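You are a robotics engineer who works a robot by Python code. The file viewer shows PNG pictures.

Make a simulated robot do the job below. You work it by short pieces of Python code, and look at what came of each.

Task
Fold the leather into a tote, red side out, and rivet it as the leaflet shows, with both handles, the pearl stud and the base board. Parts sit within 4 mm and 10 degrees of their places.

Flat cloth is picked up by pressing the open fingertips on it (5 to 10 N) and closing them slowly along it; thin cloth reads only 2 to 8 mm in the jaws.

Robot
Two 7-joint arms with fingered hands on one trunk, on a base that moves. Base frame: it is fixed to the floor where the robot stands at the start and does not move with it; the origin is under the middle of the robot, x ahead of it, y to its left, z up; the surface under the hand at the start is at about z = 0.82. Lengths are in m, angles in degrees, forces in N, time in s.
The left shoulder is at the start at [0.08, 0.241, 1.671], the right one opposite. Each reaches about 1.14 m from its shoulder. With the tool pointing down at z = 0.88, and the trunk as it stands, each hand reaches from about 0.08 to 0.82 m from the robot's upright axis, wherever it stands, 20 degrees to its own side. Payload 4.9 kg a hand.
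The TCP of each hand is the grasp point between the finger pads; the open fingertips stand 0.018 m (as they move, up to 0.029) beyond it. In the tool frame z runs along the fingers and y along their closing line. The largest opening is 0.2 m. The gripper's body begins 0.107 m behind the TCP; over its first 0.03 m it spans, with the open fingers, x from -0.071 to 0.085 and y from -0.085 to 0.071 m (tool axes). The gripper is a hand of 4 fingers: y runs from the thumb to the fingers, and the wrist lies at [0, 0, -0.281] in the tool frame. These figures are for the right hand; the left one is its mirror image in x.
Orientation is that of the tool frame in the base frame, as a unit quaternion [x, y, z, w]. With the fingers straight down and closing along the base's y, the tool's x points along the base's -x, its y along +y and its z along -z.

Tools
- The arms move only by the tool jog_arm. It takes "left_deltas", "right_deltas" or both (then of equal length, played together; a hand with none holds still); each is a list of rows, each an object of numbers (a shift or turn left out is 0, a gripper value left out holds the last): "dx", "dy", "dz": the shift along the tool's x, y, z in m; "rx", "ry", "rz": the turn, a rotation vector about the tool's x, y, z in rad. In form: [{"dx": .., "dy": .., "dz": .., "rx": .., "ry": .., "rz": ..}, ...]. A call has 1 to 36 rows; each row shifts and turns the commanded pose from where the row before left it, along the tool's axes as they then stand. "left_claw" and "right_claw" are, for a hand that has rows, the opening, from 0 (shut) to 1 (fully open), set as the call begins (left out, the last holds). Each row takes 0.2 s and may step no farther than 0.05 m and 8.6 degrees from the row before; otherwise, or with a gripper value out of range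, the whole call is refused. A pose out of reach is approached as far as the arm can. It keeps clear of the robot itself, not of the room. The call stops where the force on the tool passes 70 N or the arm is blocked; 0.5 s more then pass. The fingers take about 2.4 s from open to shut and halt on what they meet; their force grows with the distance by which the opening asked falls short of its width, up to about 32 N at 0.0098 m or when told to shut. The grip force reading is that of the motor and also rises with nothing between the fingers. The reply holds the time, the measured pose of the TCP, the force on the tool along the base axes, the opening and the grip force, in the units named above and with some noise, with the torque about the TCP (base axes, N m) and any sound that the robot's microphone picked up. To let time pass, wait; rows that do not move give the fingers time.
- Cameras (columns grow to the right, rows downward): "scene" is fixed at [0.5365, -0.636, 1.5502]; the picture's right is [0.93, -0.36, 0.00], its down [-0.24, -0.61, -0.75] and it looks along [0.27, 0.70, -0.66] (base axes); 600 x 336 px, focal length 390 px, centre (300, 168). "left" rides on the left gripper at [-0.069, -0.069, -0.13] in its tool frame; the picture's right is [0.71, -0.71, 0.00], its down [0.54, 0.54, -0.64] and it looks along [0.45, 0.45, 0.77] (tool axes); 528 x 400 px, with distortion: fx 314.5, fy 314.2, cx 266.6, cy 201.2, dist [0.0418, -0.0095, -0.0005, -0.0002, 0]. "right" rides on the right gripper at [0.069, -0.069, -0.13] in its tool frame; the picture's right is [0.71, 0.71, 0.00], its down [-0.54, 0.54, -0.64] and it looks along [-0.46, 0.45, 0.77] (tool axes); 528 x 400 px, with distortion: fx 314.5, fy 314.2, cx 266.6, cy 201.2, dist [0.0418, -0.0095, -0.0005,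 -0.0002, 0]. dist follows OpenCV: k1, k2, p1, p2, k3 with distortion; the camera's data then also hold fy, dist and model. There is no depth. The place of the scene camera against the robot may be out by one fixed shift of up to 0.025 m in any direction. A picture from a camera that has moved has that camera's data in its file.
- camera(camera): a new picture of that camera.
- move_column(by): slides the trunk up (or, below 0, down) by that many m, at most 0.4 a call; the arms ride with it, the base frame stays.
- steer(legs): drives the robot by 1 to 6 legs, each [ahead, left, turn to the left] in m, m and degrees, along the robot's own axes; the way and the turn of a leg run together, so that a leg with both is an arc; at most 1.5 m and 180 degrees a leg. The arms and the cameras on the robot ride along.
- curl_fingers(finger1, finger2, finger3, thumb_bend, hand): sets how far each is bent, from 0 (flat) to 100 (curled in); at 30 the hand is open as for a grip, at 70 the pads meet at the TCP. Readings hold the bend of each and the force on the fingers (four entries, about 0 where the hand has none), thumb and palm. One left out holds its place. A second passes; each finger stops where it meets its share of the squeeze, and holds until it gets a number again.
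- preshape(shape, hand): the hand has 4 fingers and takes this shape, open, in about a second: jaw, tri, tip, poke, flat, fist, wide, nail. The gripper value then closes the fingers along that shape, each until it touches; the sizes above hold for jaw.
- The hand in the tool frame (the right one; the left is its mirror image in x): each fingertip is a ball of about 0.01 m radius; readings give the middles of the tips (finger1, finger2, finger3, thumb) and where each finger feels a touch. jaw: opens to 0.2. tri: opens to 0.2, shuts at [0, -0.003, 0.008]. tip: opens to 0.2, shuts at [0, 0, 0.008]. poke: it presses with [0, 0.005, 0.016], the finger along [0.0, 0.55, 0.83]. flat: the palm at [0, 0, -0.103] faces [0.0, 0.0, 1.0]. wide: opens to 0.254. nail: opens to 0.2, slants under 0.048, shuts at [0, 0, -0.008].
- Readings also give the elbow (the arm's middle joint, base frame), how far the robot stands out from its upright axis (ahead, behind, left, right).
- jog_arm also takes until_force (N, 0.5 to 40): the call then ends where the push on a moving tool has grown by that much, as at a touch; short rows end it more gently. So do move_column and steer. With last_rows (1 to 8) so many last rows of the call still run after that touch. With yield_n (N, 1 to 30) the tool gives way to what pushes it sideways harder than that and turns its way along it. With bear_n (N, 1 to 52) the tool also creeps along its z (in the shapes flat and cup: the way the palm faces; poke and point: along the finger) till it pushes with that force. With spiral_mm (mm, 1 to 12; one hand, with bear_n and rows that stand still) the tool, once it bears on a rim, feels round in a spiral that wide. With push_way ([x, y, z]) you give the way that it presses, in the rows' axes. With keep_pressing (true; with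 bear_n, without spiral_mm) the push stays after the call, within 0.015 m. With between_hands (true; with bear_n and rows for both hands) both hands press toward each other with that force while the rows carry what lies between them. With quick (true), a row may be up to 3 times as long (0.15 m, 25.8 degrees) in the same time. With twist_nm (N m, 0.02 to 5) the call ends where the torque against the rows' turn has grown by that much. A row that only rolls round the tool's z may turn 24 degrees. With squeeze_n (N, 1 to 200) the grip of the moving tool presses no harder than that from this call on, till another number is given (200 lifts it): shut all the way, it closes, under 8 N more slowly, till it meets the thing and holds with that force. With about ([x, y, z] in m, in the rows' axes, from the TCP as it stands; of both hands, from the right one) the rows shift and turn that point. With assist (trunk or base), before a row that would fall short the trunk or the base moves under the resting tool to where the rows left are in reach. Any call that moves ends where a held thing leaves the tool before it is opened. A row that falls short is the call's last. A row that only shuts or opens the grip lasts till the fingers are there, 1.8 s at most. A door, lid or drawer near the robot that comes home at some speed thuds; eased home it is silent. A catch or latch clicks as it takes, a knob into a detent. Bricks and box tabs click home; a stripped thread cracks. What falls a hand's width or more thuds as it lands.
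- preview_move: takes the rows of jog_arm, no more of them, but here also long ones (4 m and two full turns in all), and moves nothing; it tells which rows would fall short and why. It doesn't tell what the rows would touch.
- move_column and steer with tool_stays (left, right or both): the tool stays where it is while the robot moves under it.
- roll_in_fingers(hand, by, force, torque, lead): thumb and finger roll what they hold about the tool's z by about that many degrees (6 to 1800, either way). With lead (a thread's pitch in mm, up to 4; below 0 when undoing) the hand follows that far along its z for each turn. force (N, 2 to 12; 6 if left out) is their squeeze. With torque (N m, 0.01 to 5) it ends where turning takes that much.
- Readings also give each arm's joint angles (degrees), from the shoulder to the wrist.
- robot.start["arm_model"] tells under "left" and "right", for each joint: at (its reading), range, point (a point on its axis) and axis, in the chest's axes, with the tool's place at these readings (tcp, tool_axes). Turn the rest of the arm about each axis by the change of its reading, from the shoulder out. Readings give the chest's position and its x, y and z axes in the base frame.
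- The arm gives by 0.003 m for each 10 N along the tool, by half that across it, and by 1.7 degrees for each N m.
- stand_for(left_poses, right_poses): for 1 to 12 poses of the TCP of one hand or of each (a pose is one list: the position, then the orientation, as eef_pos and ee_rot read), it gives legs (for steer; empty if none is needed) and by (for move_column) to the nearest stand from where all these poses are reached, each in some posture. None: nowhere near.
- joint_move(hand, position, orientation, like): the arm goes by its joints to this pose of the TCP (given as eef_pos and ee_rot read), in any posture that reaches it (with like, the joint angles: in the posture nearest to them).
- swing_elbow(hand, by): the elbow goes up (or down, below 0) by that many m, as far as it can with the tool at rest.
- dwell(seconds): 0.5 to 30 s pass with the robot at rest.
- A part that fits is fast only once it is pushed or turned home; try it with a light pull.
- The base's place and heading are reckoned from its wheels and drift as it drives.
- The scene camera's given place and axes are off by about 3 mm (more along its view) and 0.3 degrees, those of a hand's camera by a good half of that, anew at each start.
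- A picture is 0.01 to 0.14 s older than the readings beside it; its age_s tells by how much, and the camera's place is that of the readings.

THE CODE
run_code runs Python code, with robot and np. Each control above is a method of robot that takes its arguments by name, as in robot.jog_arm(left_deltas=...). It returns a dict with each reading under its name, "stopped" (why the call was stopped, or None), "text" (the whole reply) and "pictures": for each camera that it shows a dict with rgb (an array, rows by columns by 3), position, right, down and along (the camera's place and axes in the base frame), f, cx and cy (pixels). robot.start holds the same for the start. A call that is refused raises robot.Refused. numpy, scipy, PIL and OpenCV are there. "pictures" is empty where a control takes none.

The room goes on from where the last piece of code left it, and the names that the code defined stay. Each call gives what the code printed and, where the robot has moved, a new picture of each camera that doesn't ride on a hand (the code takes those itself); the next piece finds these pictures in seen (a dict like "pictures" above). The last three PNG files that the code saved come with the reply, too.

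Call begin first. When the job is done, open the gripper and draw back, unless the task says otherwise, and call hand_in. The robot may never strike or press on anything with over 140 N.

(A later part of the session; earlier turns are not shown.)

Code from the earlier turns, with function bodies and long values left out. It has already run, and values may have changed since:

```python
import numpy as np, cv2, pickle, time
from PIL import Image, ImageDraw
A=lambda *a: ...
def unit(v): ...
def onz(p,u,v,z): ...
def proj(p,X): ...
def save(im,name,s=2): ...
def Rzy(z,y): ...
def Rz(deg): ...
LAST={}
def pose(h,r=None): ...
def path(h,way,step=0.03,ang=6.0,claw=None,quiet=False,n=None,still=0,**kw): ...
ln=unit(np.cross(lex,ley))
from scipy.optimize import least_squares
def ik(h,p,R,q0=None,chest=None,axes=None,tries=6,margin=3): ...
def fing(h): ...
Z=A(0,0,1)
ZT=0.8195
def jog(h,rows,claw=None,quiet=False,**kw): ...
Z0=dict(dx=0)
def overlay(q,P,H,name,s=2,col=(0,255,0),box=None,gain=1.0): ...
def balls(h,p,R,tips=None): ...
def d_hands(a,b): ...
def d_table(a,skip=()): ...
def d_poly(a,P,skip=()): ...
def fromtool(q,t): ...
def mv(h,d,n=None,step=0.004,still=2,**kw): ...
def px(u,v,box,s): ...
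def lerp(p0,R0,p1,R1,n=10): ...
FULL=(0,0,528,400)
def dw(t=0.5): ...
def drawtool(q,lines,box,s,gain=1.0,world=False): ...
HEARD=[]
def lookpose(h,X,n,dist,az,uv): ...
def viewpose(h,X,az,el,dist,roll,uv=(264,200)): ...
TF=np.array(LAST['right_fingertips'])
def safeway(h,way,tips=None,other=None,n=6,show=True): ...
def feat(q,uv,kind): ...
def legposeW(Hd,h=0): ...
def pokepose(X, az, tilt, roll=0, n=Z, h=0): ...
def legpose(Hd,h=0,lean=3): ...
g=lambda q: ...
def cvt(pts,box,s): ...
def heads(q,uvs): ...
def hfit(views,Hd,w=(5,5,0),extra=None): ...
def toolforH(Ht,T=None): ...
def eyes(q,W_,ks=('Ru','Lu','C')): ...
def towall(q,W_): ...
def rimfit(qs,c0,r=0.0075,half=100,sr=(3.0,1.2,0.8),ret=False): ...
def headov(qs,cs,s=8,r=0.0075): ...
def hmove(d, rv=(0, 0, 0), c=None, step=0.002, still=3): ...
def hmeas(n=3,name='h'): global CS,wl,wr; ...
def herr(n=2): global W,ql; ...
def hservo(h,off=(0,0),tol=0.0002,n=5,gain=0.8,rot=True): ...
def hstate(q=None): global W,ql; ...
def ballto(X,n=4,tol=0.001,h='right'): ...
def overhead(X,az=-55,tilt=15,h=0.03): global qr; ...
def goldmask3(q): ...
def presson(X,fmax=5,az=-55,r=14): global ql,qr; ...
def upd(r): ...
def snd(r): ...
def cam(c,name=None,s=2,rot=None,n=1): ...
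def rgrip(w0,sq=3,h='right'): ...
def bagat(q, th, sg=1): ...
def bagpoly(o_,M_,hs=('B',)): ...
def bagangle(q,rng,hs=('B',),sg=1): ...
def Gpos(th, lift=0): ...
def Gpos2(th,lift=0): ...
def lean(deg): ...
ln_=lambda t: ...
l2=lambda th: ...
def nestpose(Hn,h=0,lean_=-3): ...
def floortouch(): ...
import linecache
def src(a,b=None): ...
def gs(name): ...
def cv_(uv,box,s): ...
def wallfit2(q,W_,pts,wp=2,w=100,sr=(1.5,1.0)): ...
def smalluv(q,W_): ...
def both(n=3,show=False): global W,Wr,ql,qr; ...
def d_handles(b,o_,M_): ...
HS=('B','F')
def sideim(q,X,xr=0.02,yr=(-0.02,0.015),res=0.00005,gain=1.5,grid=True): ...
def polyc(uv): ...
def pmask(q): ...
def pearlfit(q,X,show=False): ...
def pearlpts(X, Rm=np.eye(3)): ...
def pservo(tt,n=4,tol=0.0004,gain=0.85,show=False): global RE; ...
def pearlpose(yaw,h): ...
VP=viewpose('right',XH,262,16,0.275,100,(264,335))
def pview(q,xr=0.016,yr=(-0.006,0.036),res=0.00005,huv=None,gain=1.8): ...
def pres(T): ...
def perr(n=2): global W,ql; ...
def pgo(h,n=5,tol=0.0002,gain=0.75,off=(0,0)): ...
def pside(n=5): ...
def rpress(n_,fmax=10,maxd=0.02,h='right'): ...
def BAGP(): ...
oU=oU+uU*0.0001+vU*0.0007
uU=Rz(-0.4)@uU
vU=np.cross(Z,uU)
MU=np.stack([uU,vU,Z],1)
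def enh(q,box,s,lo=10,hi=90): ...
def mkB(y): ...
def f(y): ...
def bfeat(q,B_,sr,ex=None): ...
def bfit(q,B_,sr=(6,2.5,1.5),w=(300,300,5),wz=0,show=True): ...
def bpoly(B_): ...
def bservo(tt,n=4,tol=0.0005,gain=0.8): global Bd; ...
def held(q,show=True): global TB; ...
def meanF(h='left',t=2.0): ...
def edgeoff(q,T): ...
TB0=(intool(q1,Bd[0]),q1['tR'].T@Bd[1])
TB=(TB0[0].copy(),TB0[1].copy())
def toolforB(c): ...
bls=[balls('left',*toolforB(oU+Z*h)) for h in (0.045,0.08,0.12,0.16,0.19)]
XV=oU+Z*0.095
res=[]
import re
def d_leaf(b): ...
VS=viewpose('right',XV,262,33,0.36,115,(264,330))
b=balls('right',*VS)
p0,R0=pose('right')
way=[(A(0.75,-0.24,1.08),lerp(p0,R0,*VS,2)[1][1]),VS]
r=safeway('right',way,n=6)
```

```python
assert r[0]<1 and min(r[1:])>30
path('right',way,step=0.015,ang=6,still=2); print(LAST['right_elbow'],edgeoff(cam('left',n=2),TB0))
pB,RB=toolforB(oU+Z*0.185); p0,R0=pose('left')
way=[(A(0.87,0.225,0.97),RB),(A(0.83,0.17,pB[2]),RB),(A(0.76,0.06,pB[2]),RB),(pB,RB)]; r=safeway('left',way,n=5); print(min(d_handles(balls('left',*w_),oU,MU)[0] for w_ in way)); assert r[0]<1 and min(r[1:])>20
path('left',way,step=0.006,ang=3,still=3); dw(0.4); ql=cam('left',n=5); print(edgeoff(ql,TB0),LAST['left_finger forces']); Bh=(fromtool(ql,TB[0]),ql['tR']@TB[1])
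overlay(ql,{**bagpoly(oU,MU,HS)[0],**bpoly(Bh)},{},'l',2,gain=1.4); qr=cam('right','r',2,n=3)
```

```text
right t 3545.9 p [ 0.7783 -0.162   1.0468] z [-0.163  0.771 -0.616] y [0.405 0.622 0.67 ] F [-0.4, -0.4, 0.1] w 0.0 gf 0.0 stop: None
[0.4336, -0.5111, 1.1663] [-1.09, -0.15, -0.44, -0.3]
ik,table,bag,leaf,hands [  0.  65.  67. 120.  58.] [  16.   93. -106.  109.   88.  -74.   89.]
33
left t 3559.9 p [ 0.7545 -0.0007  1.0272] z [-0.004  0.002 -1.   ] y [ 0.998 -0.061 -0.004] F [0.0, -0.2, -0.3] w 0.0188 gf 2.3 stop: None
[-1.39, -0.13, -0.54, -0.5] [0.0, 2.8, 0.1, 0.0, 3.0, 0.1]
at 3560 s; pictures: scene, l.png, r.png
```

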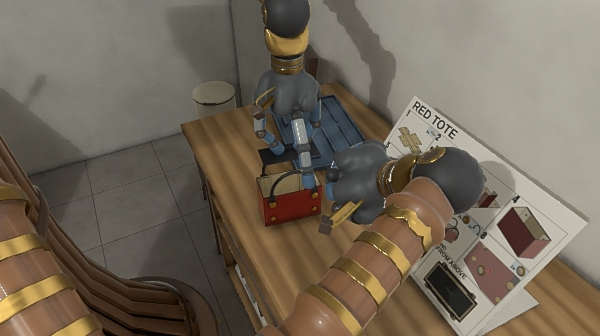

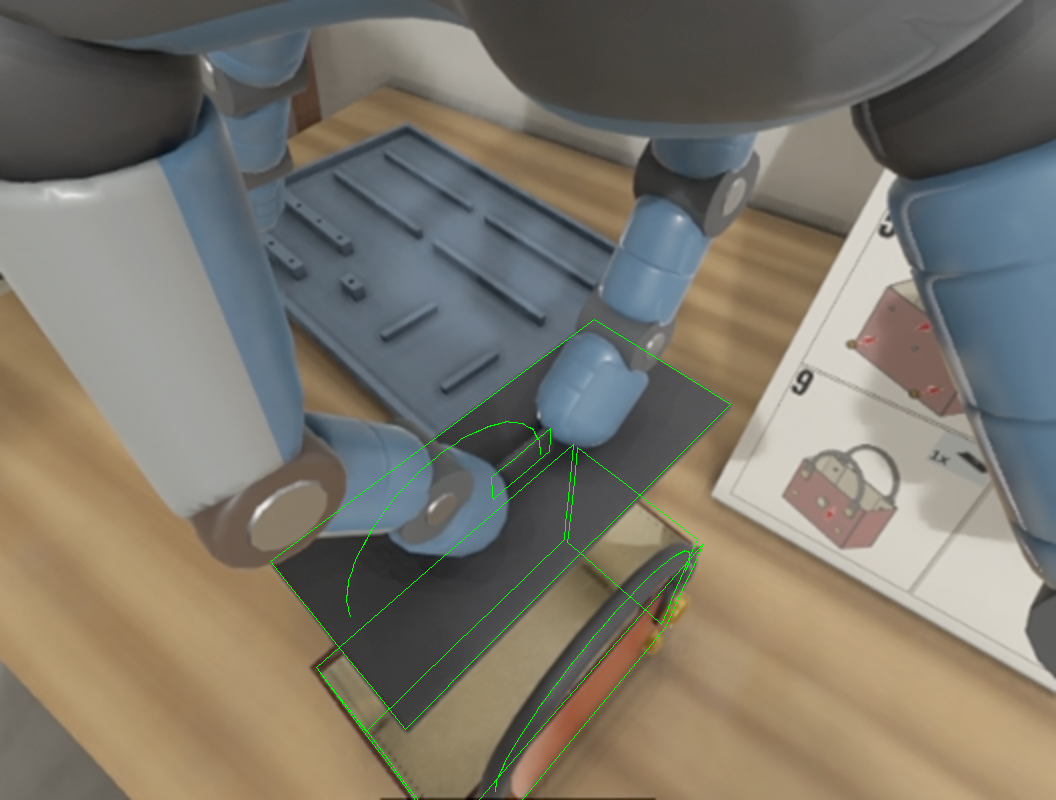

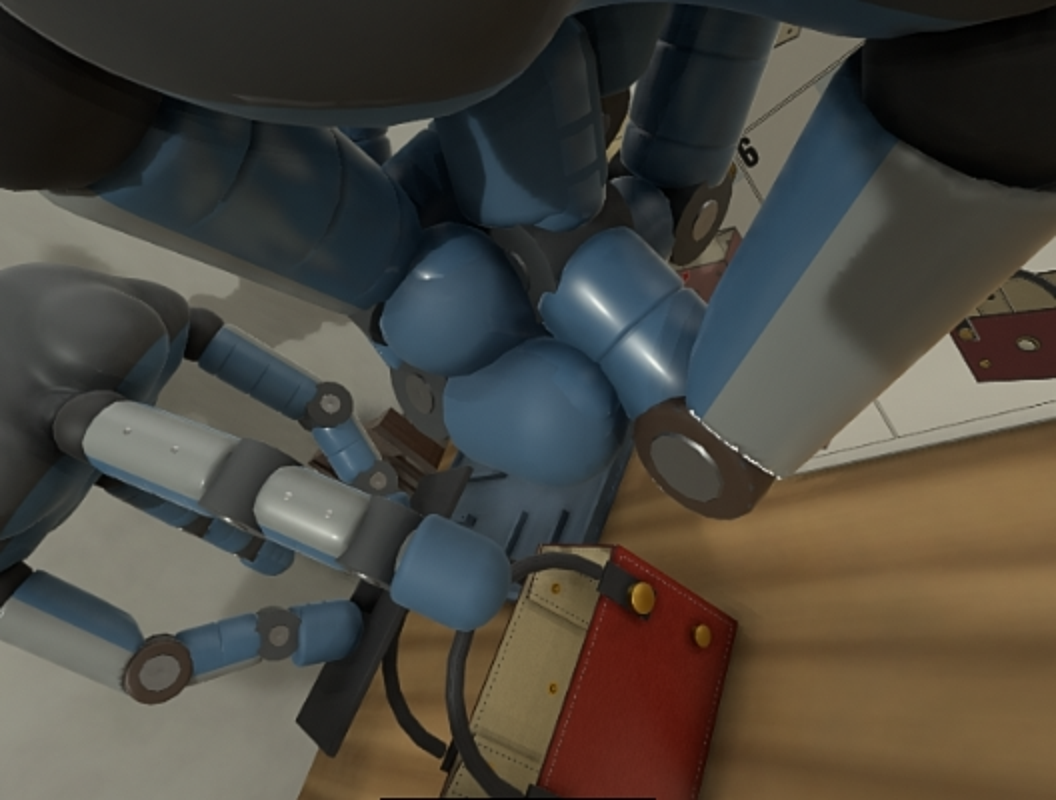

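```python
c1=onz(ql,*px(698,543,FULL,2),ZT+0.095); c2=onz(ql,*px(310,666,FULL,2),ZT+0.095); print((c1-oU)@MU*1000,(c2-oU)@MU*1000)
oL=(c1+c2)/2*[1,1,0]+Z*ZT; print((oL-oU)@MU*1000)
def Bto(c,n=2,tol=0.0007,step=0.004):
    for it in range(n+1):
        q=cam('left'); e=c-fromtool(q,TB[0])
        if np.linalg.norm(e)<tol or it==n: break
        mv('left',e*(1 if np.linalg.norm(e)>0.003 else 0.8),step=step,still=3,quiet=True)
    return q
Bto(oL+Z*0.183,1); Bto(oL+Z*0.112); dw(0.3); ql=cam('left',n=6); print(edgeoff(ql,TB0),LAST['left_finger forces'])
save(np.clip(255*(ql['rgb']/255)**(1/1.5),0,255).astype(np.uint8)[130:400,100:420],'l',4); qr=cam('right',n=5); save(drawtool(qr,[],(170,240,400,400),5,1.5),'r',1)
```

```text
[ 68.7366 -34.5193  95.    ] [-71.2293  37.8314  95.    ]
[-1.2464  1.6561  0.    ]
[-1.22, -0.33, -1.17, -0.58] [0.0, 2.8, 0.0, 0.0, 2.8, 0.0]
at 3568 s; pictures: scene, l.png, r.png
```

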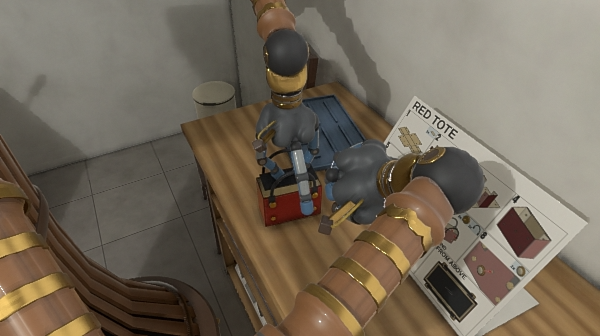

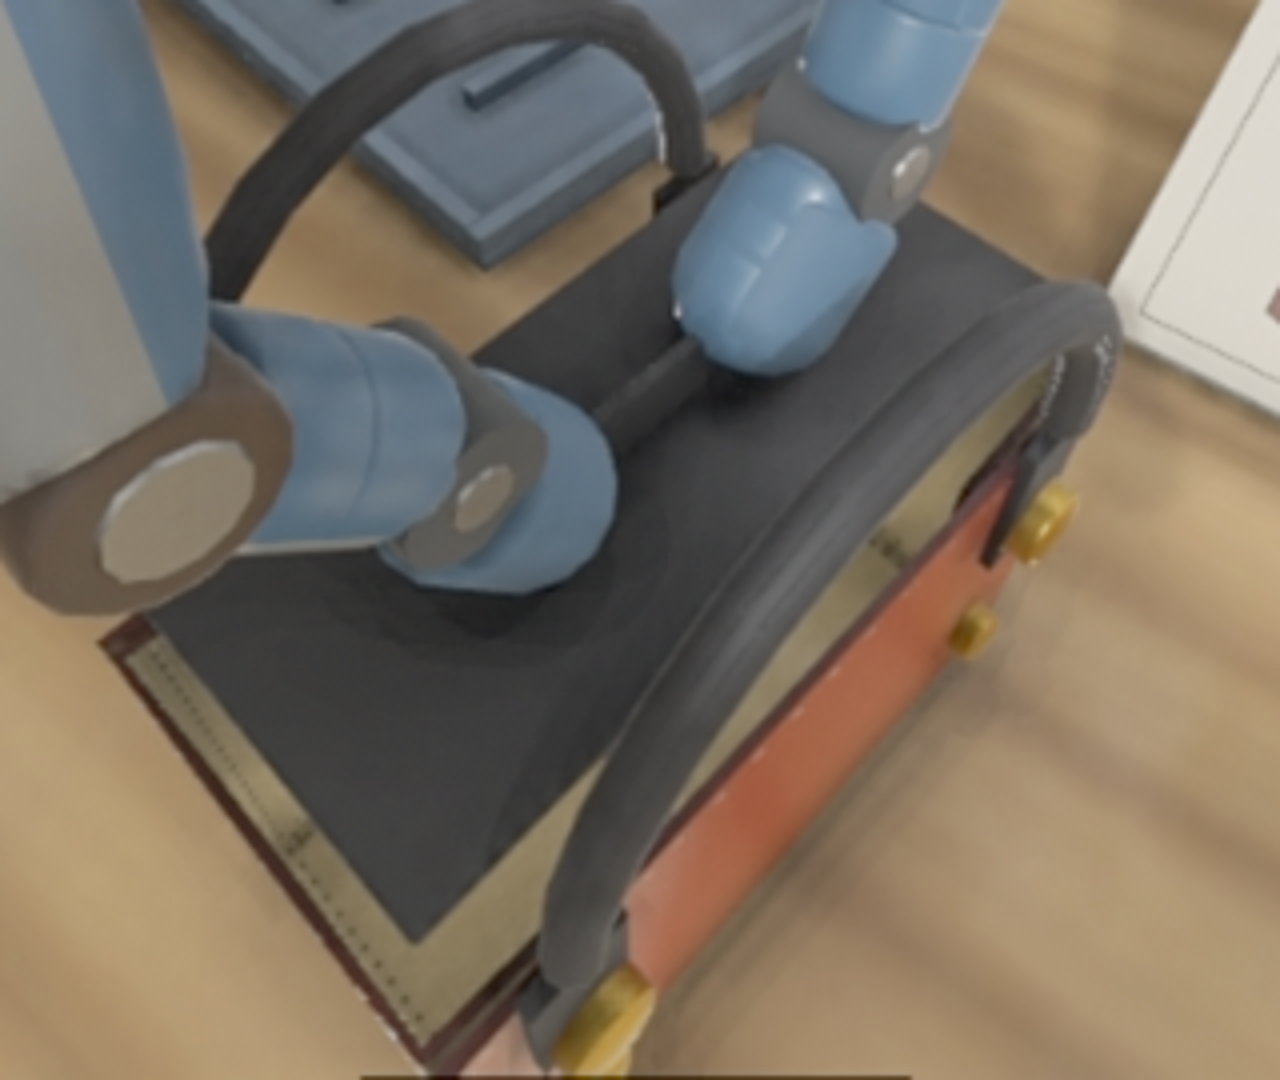

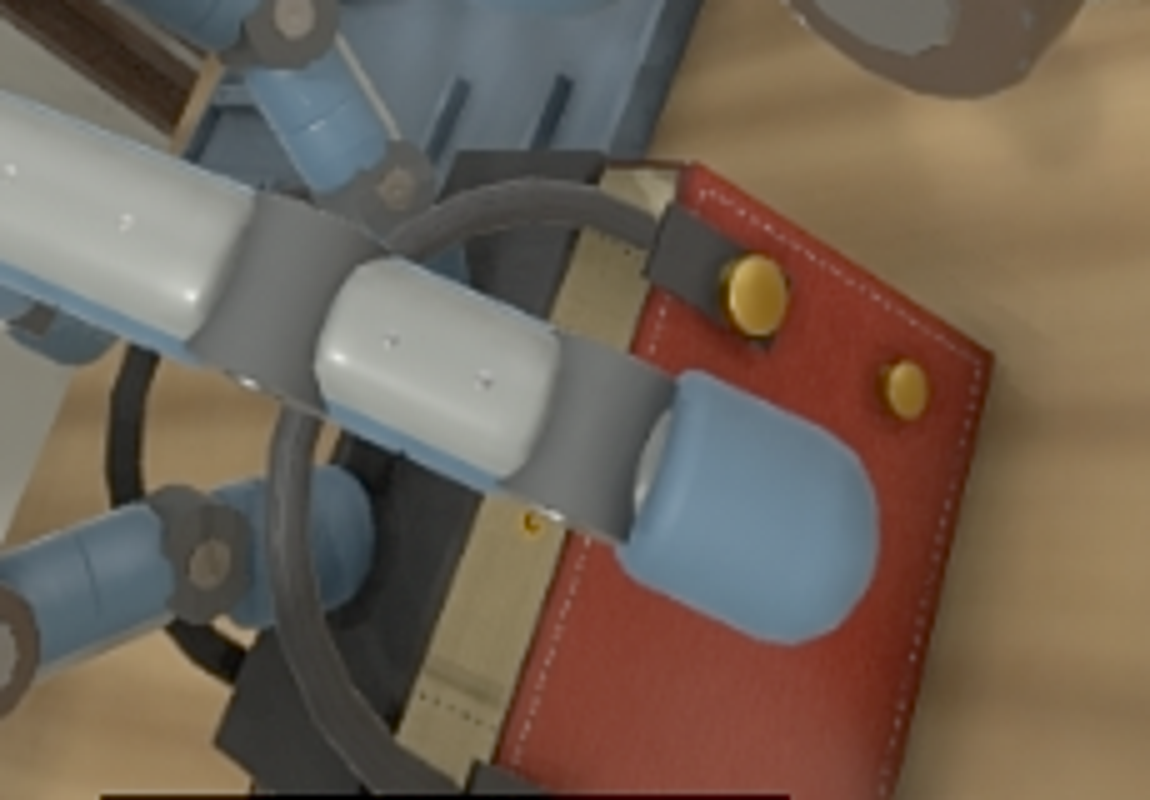

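```python
bb=(100,130,420,400); Bh=(fromtool(ql,TB[0]),ql['tR']@TB[1]); print((Bh[0]-oL)@MU*1000,np.round(MU.T@Bh[1],3))
for nm,uv in [('outer(-70,37.7)',(100,641)),('inner(-68.2,32.6)',(126,657)),('inner(-68.2,-32.6)',(432,1043)),('back outer',(632,893)),('back outer',(800,706)),('back outer',(1008,478)),('board corner(-63,-27.4)',(416,941))]:
    z=ZT+0.095 if 'board' not in nm else Bh[0][2]-0.003; print(nm,np.round((onz(ql,*px(*uv,bb,4),z)-Bh[0])@MU*1000,1))
```

```text
[  0.7031  -1.7705 112.1397] [[-1.     0.002  0.003]
 [-0.002 -1.     0.002]
 [ 0.003  0.002  1.   ]]
outer(-70,37.7) [-69.5  37.2 -17.1]
inner(-68.2,32.6) [-68.2  32.6 -17.1]
inner(-68.2,-32.6) [-67.3 -32.8 -17.1]
back outer [-40.4 -38.  -17.1]
back outer [ -8.5 -37.8 -17.1]
back outer [ 40.5 -37.4 -17.1]
board corner(-63,-27.4) [-62.7 -27.3  -3. ]
at 3568 s; pictures: none, as the robot has not moved
```

```python
oL=(Bh[0]+uU*0.0003-vU*0.0001)*[1,1,0]+Z*ZT
for h in (0.100,0.090,0.075,0.060):
    q=Bto(oL+Z*h,1,step=0.003); print(h,np.round((fromtool(q,TB[0])-oL)@MU*1000,1),LAST['left_finger forces'],LAST['left_ft_force'],LAST['left_touch'])
    if abs(LAST['left_finger forces'][1]-2.85)>0.6 or abs(LAST['left_finger forces'][4]-2.85)>0.6: break
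ql=cam('left',n=6); print(edgeoff(ql,TB0)); overlay(ql,{**bagpoly(oL,MU,())[0],**bpoly((fromtool(ql,TB[0]),ql['tR']@TB[1]))},{},'l',2,gain=1.6); qr=cam('right',n=5); save(drawtool(qr,[],(150,220,400,400),5,1.5),'r',1)
```

```text
0.1 [-0.2  1.6 98.9] [0.1, 2.7, 0.1, 0.0, 2.8, 0.0] [1.0, 0.2, -0.6] [None, [0.0004, 0.012, 0.0096], None, [0.0, -0.0114, 0.0087]]
0.09 [ 0.8  0.3 90.4] [0.0, 2.8, 0.0, 0.0, 2.8, 0.0] [0.2, -0.1, -0.6] [None, [-0.0005, 0.0124, 0.0088], None, [0.0002, -0.012, 0.0077]]
0.075 [-1.6 -2.4 75.1] [0.1, 2.9, 0.0, 0.1, 2.7, 0.0] [-0.6, -0.8, 0.4] [None, [0.0003, 0.0117, 0.0086], None, [0.0001, -0.0118, 0.0078]]
0.06 [ 0.4  2.4 59.2] [0.0, 2.8, 0.1, 0.0, 2.8, 0.1] [0.6, -0.4, 0.2] [None, [-0.0003, 0.0124, 0.0091], None, [-0.0006, -0.0127, 0.0082]]
[None, None, -3.53, -0.61]
at 3577 s; pictures: scene, l.png, r.png
```

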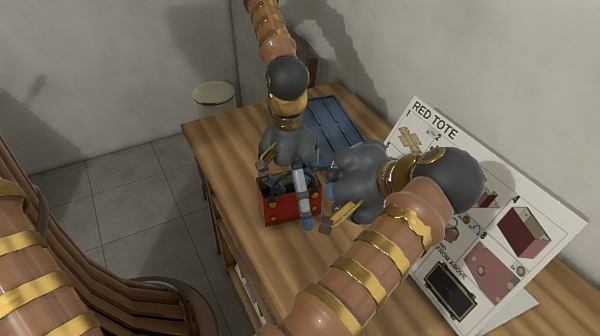

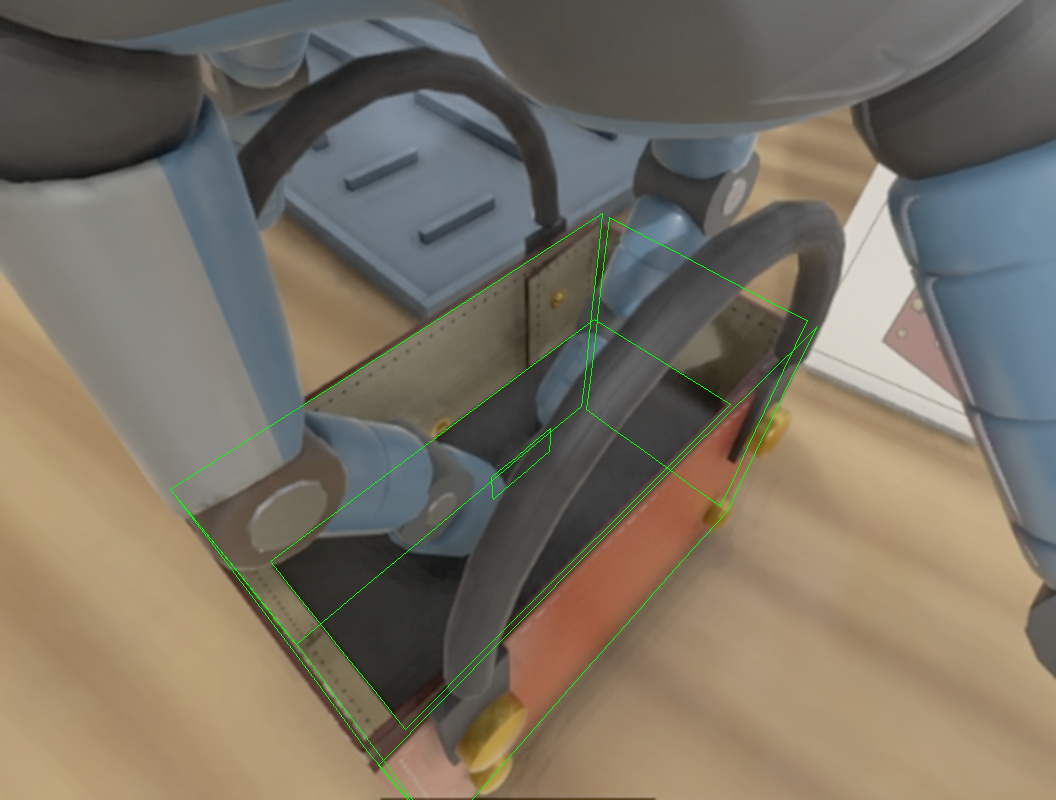

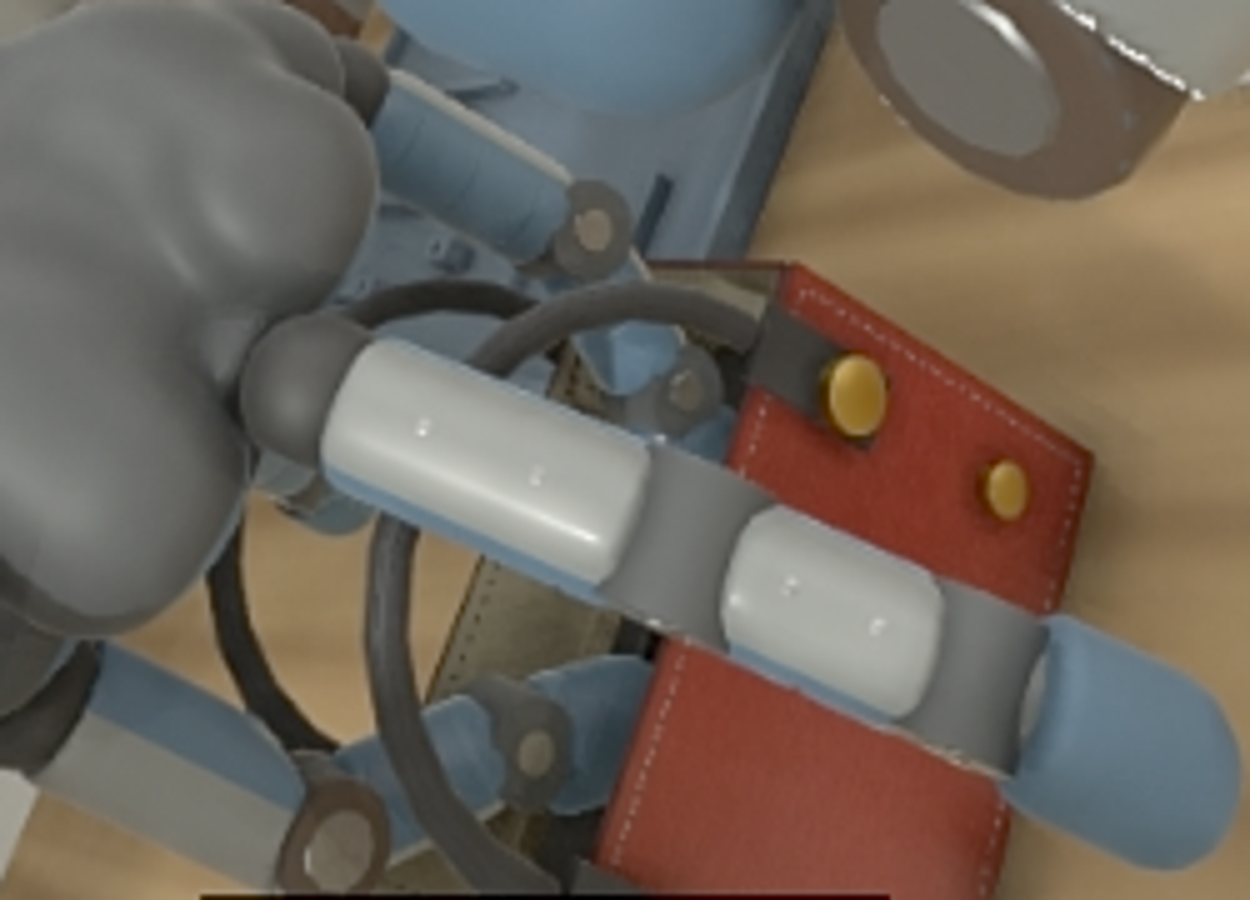

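```python
LINES=[([A(-69.8,v,95) for v in range(-28,16,3)],A(-1,0,0)),([A(u,37.4,95) for u in range(-24,30,3)],A(0,1,0)),([A(u,-37.7,95) for u in range(-36,38,4)],A(0,-1,0)),([A(u,-37,0) for u in range(-30,40,4)],A(0,-1,0))]
def bagfit(q,o_,show=True):
    im=q['rgb'].astype(np.float32); R_=MU.copy(); z0=o_[2]
    for sr in (7,2.5):
        F=[]
        for li,(pts,out) in enumerate(LINES):
            for k in pts:
                X=o_+R_@k/1000; uv=proj(q,X); tg=unit(proj(q,X+R_@np.cross(Z,out)*0.001)-uv); nn=A(-tg[1],tg[0]); nn*=np.sign(nn@(proj(q,X+R_@out*0.001)-uv))
                if not(12<uv[0]<515 and 12<uv[1]<387): continue
                w=np.arange(-sr-1,sr+1.01,0.1); P_=(uv+w[:,None,None]*nn+np.arange(-2,2.1,1)[None,:,None]*tg).astype(np.float32); c=cv2.remap(im,P_[...,0],P_[...,1],cv2.INTER_LINEAR).mean(1)
                v=c[:,0] if li==2 else c[:,1]; gg=(v[20:]-v[:-20])*((c[:-20,0]>1.25*c[:-20,1])); i=gg.argmax()
                if gg[i]>12 and 0<i<len(gg)-1: F.append((li,k,nn,uv+nn*w[i+10]))
        f=lambda y: np.r_[[(proj(q,o_+y[:3]+Rz(np.degrees(y[3]))@R_@k/1000)-uv)@nn for li,k,nn,uv in F],(o_[2]+y[2]-z0)*300]
        r=least_squares(f,np.zeros(4),x_scale=[.001]*3+[.01],loss='cauchy',f_scale=0.5 if sr<3 else 2); o_=o_+r.x[:3]; R_=Rz(np.degrees(r.x[3]))@R_
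    e=(fromtool(q,TB[0])-o_)@R_*1000; Rr=R_.T@q['tR']@TB[1]
    if show: print('board in bag',np.round(e,1),'yaw',round(np.degrees(np.arctan2(-Rr[1,0],-Rr[0,0])),1),'n',np.round(Rr[:,2],3),[(sum(x[0]==li for x in F),round(float(np.median([v for x,v in zip(F,r.fun) if x[0]==li] or [9])),2)) for li in range(4)],'dz',round((o_[2]-ZT)*1000,1))
    return o_,R_,e,F
o_,R_,e,F=bagfit(ql,oL); I=drawtool(ql,[],(80,90,440,400),3,1.6); I=Image.fromarray(I); dr=ImageDraw.Draw(I)
for li,k,nn,uv in F: x,y=(uv-[80,90]+0.5)*3; dr.ellipse([x-1.5,y-1.5,x+1.5,y+1.5],fill=(0,255,0))
I.save('l.png')
```

```text
board in bag [ 1.9  1.  59.9] yaw 0.0 n [0.004 0.002 1.   ] [(15, -0.07), (17, -0.03), (19, 0.04), (0, 9.0)] dz -0.7
at 3577 s; pictures: l.png
```

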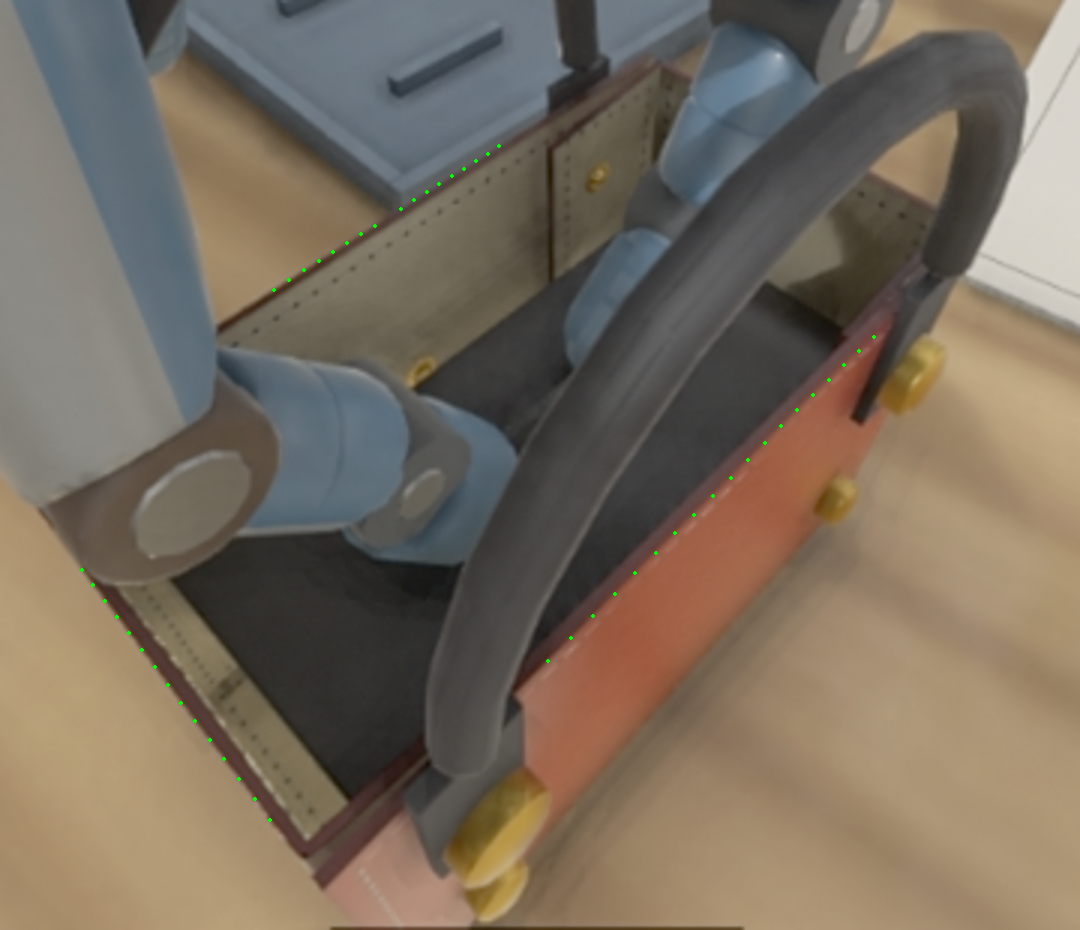

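```python
def bgo(h,n=3,tol=0.6,gain=0.7):
    global ql
    for it in range(n+1):
        ql=cam('left',n=2); o_,R_,e,F=bagfit(ql,oL,show=False); d=e-A(0,0,h); ff=LAST['left_finger forces']
        touch=abs(ff[1]-2.8)>0.45 or abs(ff[4]-2.8)>0.45 or max(ff[0],ff[2],ff[5])>0.35
        if (np.hypot(d[0],d[1])<tol and abs(d[2])<0.8) or it==n or touch: break
        mv('left',-R_@(d*A(gain,gain,0.85))/1000,step=0.001,still=3,quiet=True)
    print(h,np.round(e,1),it,ff,LAST['left_touch'],'TOUCH' if touch else ''); return touch
for h in (57,54,51,48.5):
    if bgo(h): break
ql=cam('left',n=5); o_,R_,e,F=bagfit(ql,oL); save(np.clip(255*(ql['rgb']/255)**(1/1.6),0,255).astype(np.uint8),'l',2); qr=cam('right',n=6); save(drawtool(qr,[],(190,240,360,400),7,1.5),'r',1)
```

```text
57 [ 0.5 -0.1 57.5] 1 [0.1, 2.8, 0.0, 0.0, 2.8, 0.0] [None, [0.0005, 0.0126, 0.0096], None, [0.0008, -0.0123, 0.0077]] 
54 [-0.   0.3 54. ] 3 [0.1, 2.8, 0.1, 0.1, 2.8, 0.0] [None, [-0.0013, 0.0119, 0.0092], None, [-0.0011, -0.0121, 0.0082]] 
51 [ 0.1 -1.  51.3] 3 [0.0, 2.8, 0.0, 0.0, 2.8, 0.0] [None, [-0.0005, 0.0118, 0.0091], None, [0.0002, -0.0116, 0.0079]] 
48.5 [ 1.  -0.1 47.8] 3 [0.0, 2.8, 0.0, 0.0, 2.8, 0.0] [None, [-0.0004, 0.0121, 0.0089], None, [0.0004, -0.0117, 0.0079]] 
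board in bag [ 1.  -0.1 47.8] yaw 0.0 n [0.004 0.001 1.   ] [(14, -0.07), (16, -0.0), (19, 0.0), (0, 9.0)] dz -0.1
at 3592 s; pictures: scene, l.png, r.png
```

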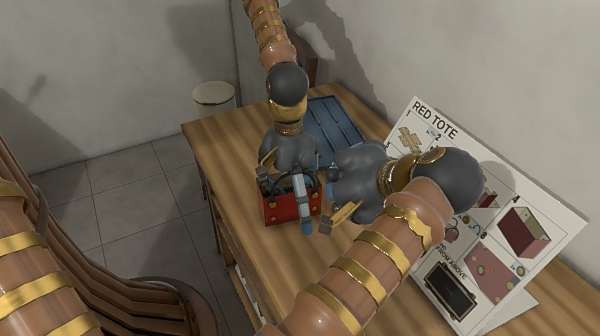

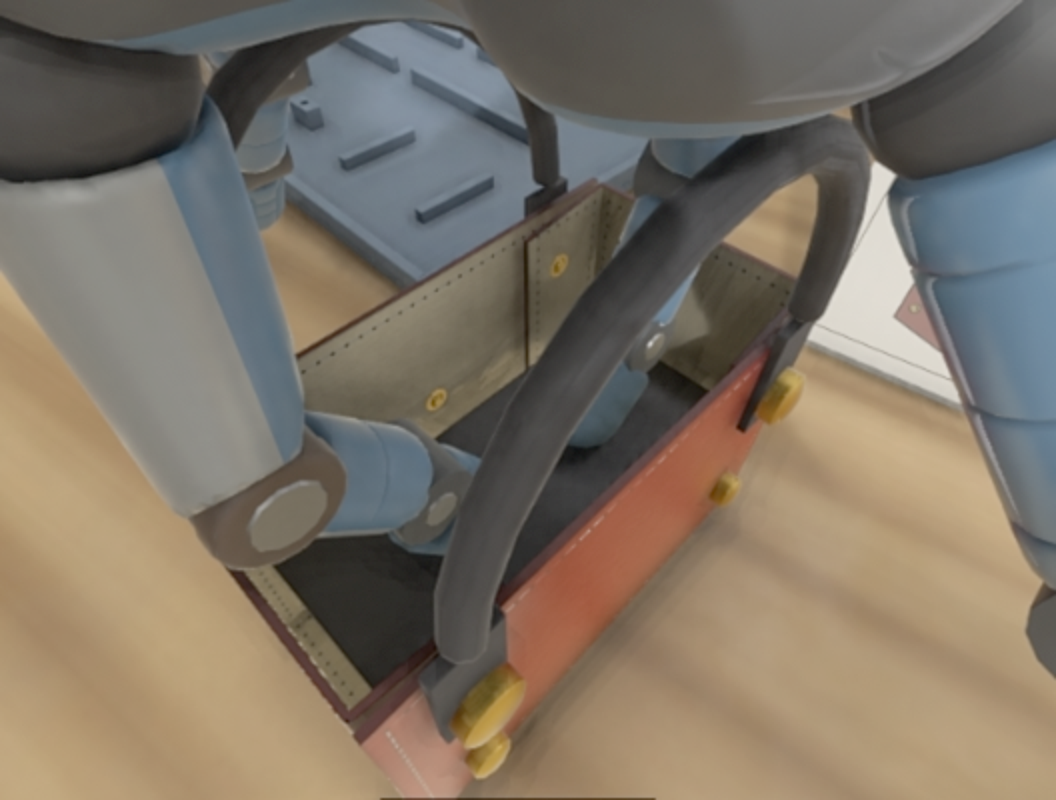

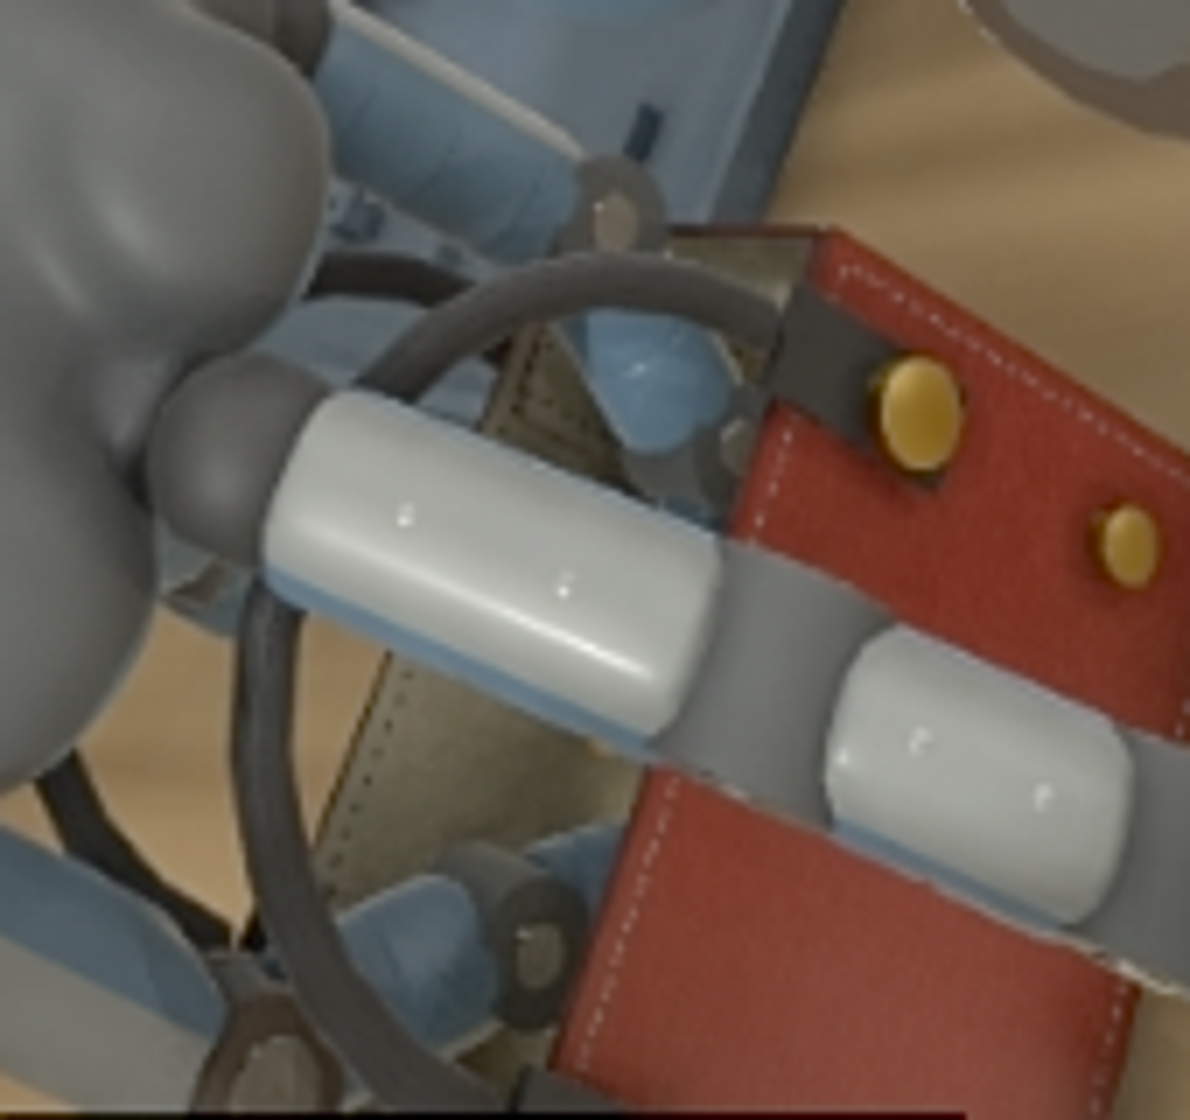

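```python
bgo(47.5,n=3,tol=0.6,gain=0.6); dw(0.6); ql=cam('left',n=3); o_,R_,e,F=bagfit(ql,oL)
if np.hypot(e[0],e[1])<1.2:
    k0=len(HEARD); jog('left',[Z0]*5,claw=0.128,quiet=True); dw(0.8); fing('left'); print(HEARD[k0:],LAST['left_touch'])
    ql=cam('left',n=5); o2,R2,_,_=bagfit(ql,oL); print((o2-o_)*1000)
    overlay(ql,bpoly((o2+Z*0.0055,np.stack([-R2[:,0],-R2[:,1],Z],1))),{},'l',2,gain=1.8)
```

```text
47.5 [ 0.2 -0.4 47.9] 1 [0.1, 2.7, 0.0, 0.0, 2.8, 0.0] [None, [0.0, 0.0114, 0.0086], None, [-0.0003, -0.012, 0.0079]] 
board in bag [ 0.2 -0.4 47.9] yaw 0.0 n [0.003 0.    1.   ] [(11, -0.07), (17, 0.0), (19, 0.02), (0, 9.0)] dz 0.7
left tip w 0.0246 gf 0.1 bend [0.0, 65.0, 0.0, 65.0] tips [[-0.1454, -0.0003, -0.0115], [0.0, 0.023, 0.0079], [0.1464, 0.0, -0.0128], [0.0, -0.0219, 0.0093]] ff [0.1, 0.0, 0.0, 0.0, 0.0, 0.0]
[] [None, [0.0003, 0.0112, 0.0085], None, [-0.0005, -0.0118, 0.0076]]
board in bag [ 0.2 -0.3 48. ] yaw 0.0 n [0.003 0.    1.   ] [(10, -0.11), (17, -0.0), (19, 0.02), (0, 9.0)] dz 0.8
[0.0148 0.0836 0.056 ]
at 3596 s; pictures: scene, l.png
```

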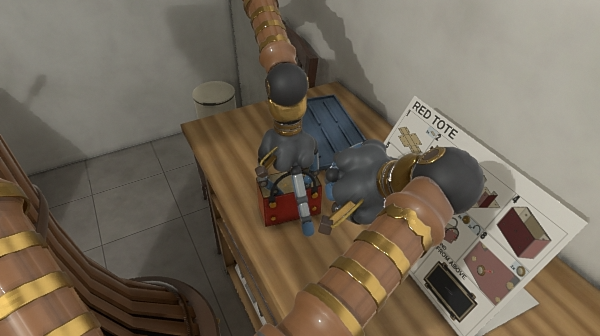

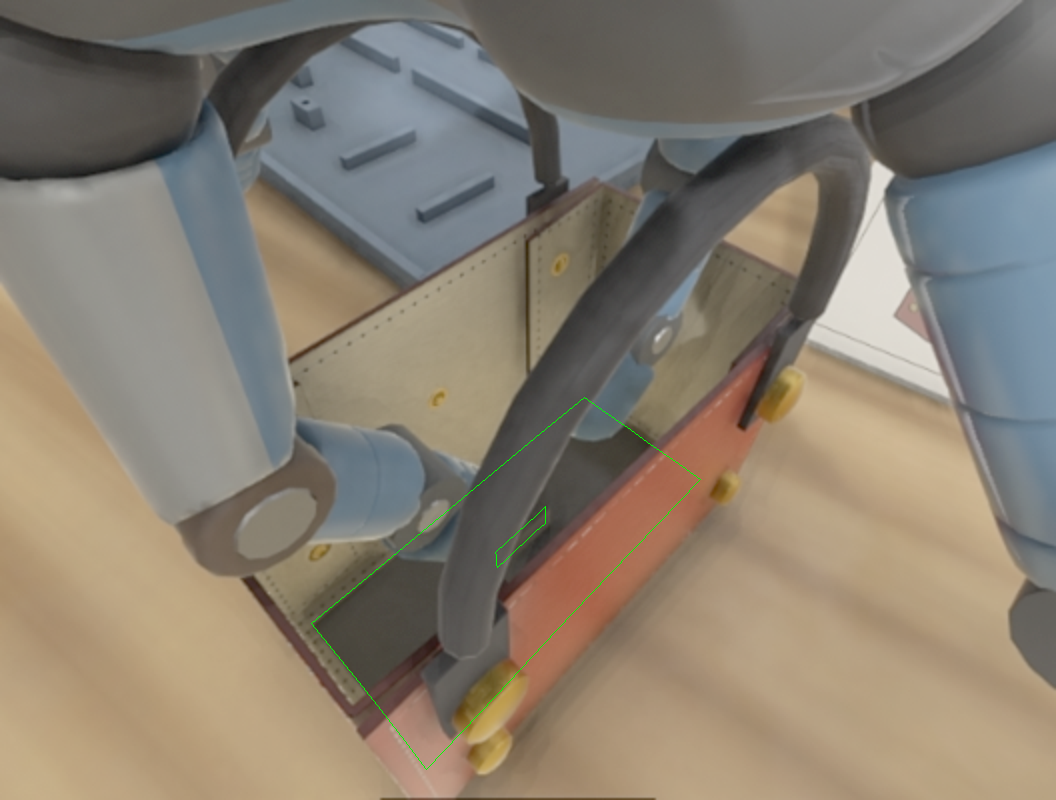

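```python
mv('left',Z*0.012,step=0.002,quiet=True); print(LAST['left_finger forces']); mv('left',Z*0.03,step=0.004,quiet=True); print(LAST['left_finger forces']); mv('left',Z*0.11,step=0.008,quiet=True); print(pose('left')[0],LAST['left_finger forces'])
p0,R0=pose('left'); way=[(A(0.72,0.2,1.07),R0),(A(0.66,0.38,1.07),Rzy(A(0.1,-0.3,-1),A(0.5,-0.87,0)))]; r=safeway('left',way); assert r[0]<1 and min(r[1:])>20
path('left',way,step=0.02,ang=6,still=2); jog('left',[Z0]*3,claw=0.6,squeeze_n=200,quiet=True)
VT2=lookpose('right',oU+Z*0.095,Z,0.255,180,(264,300)); p0,R0=pose('right'); way=[(A(0.78,-0.1,1.08),lerp(p0,R0,*VT2,2)[1][1]),(VT2[0]+Z*0.04,VT2[1]),VT2]; r=safeway('right',way); print([d_handles(balls('right',*w_),oU,MU) for w_ in way]); assert r[0]<1 and min(r[1:])>20
path('right',way,step=0.015,ang=6,still=3); dw(0.5); print(LAST['right_elbow']); qT=cam('right',n=10); save(qT['rgb'],'r',2); print(qT['position']-oU,HEARD[-1:])
```

```text
[0.0, 0.1, 0.0, 0.1, 0.0, 0.0]
[0.0, 0.0, 0.0, 0.0, 0.0, 0.0]
[0.7519 0.0016 1.0409] [0.0, 0.0, 0.1, 0.0, 0.1, 0.1]
ik,table,bag,leaf,hands [  0. 206. 110. 216.  69.] [  85.  101. -107.  139.   91.  -54.   -9.]
left t 3610.6 p [0.6587 0.3787 1.0686] z [ 0.099 -0.286 -0.953] y [ 0.496 -0.816  0.297] F [-0.6, 0.1, 0.3] w 0.0246 gf 0.0 stop: None
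ik,table,bag,leaf,hands [  0. 208. 116. 143. 258.] [ 30.  79. -95.  94.  99. -95.  19.]
[(159, 'f2.1'), (118, 'f2.1'), (83, 'th.0')]
right t 3617.9 p [0.7939 0.0021 1.0134] z [-0.371  0.008 -0.929] y [ 0.654  0.712 -0.255] F [-0.3, 0.0, -0.4] w 0.0 gf 0.0 stop: None
[0.6857, -0.3626, 1.318]
[-0.0015  0.0011  0.3449] [(3230.0, 'heard: snap')]
at 3618 s; pictures: scene, r.png
```

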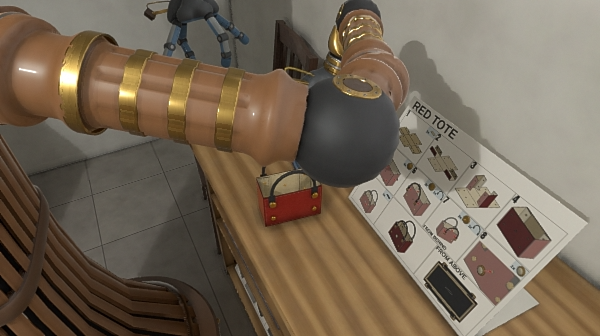

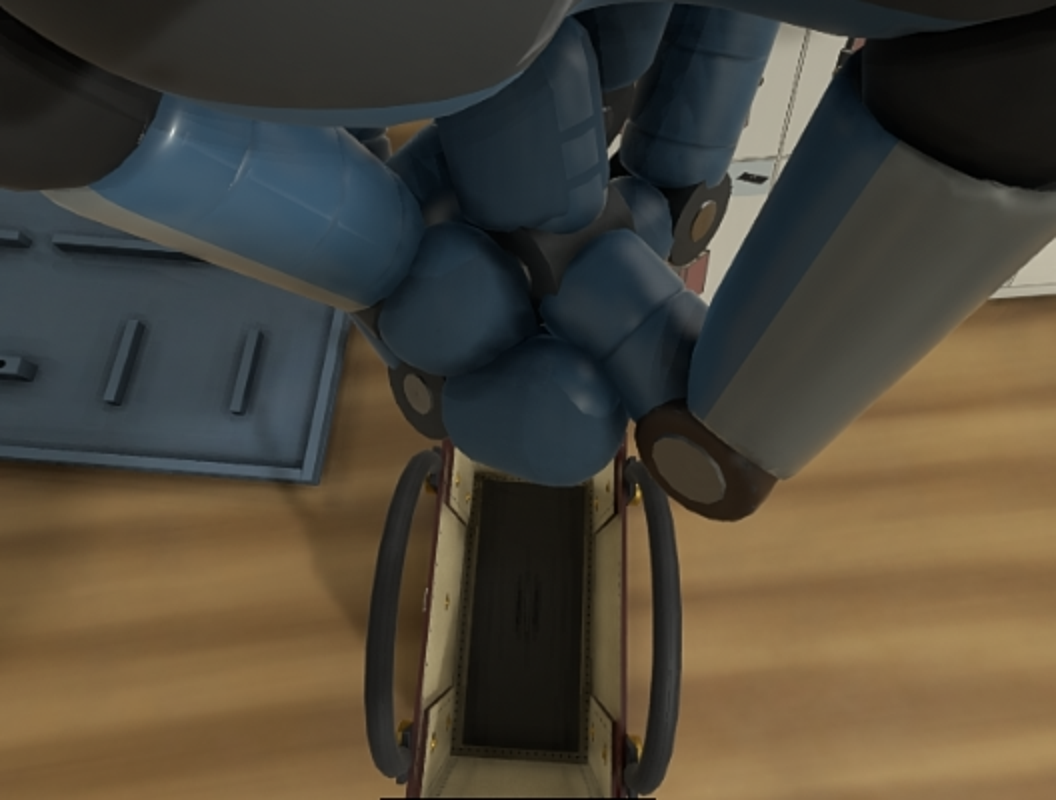

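```python
for n in ['go','jog','shape','claw','pose','rect','cam','save','mv','path']:
    try:
        gs(n)
    except Exception as e:
        print(n,e)
print(pose('right'))
print(pose('left'))
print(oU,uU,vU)
```

```text
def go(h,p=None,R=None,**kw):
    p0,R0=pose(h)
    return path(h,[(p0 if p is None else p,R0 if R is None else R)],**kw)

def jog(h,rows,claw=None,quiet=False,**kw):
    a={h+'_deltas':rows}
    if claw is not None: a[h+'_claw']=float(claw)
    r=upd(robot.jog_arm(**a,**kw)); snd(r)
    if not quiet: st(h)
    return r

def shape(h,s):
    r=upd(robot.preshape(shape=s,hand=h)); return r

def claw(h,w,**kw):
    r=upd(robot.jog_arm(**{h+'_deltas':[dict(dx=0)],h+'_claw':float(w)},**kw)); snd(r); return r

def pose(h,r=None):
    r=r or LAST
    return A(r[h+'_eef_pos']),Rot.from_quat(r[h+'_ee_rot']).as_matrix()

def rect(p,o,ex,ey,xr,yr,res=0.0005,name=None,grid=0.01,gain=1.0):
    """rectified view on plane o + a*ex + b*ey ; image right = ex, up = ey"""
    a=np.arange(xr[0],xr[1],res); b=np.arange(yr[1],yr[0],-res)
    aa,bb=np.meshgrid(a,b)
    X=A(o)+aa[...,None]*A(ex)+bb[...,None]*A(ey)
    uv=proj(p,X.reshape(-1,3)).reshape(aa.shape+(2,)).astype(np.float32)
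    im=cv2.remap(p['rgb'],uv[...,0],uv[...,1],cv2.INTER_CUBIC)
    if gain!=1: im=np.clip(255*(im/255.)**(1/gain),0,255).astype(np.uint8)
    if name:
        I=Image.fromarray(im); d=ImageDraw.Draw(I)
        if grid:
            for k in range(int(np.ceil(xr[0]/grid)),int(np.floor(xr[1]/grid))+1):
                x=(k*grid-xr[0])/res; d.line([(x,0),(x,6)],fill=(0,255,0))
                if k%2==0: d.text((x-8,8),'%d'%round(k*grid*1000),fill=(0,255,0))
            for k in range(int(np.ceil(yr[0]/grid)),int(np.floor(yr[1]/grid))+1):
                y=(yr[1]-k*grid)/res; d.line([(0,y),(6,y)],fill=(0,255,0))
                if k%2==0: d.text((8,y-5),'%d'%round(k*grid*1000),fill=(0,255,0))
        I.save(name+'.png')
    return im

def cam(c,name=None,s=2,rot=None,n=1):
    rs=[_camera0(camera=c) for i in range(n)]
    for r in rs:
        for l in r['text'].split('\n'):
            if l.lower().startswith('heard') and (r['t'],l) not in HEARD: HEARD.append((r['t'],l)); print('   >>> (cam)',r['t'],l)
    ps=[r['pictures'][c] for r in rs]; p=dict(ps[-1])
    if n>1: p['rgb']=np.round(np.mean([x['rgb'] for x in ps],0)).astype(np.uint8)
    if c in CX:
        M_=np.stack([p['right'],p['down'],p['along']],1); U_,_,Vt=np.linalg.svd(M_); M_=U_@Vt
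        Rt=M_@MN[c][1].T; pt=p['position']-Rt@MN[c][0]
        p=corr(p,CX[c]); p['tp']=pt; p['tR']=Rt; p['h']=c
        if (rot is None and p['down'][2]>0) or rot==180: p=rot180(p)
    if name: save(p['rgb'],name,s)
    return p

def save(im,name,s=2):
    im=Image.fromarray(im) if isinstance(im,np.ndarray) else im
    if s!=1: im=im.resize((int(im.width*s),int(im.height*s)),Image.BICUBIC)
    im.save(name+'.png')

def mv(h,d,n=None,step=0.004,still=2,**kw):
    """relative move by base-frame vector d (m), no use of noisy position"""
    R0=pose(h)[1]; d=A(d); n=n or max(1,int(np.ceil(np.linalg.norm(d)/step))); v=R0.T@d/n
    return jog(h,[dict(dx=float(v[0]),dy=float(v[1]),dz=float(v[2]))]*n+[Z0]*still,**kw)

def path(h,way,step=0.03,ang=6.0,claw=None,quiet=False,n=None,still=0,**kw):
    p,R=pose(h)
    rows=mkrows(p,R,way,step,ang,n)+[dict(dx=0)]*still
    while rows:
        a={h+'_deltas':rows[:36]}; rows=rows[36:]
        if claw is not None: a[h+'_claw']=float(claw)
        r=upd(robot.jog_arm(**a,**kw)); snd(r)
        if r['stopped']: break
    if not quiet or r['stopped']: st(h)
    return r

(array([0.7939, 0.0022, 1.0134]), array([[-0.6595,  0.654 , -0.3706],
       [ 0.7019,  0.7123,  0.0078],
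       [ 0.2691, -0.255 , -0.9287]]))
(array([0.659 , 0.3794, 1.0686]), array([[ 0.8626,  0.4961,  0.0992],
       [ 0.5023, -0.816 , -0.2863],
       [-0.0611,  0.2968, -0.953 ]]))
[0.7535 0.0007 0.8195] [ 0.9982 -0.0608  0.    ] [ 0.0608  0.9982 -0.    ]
at 3618 s; pictures: none, as the robot has not moved
```

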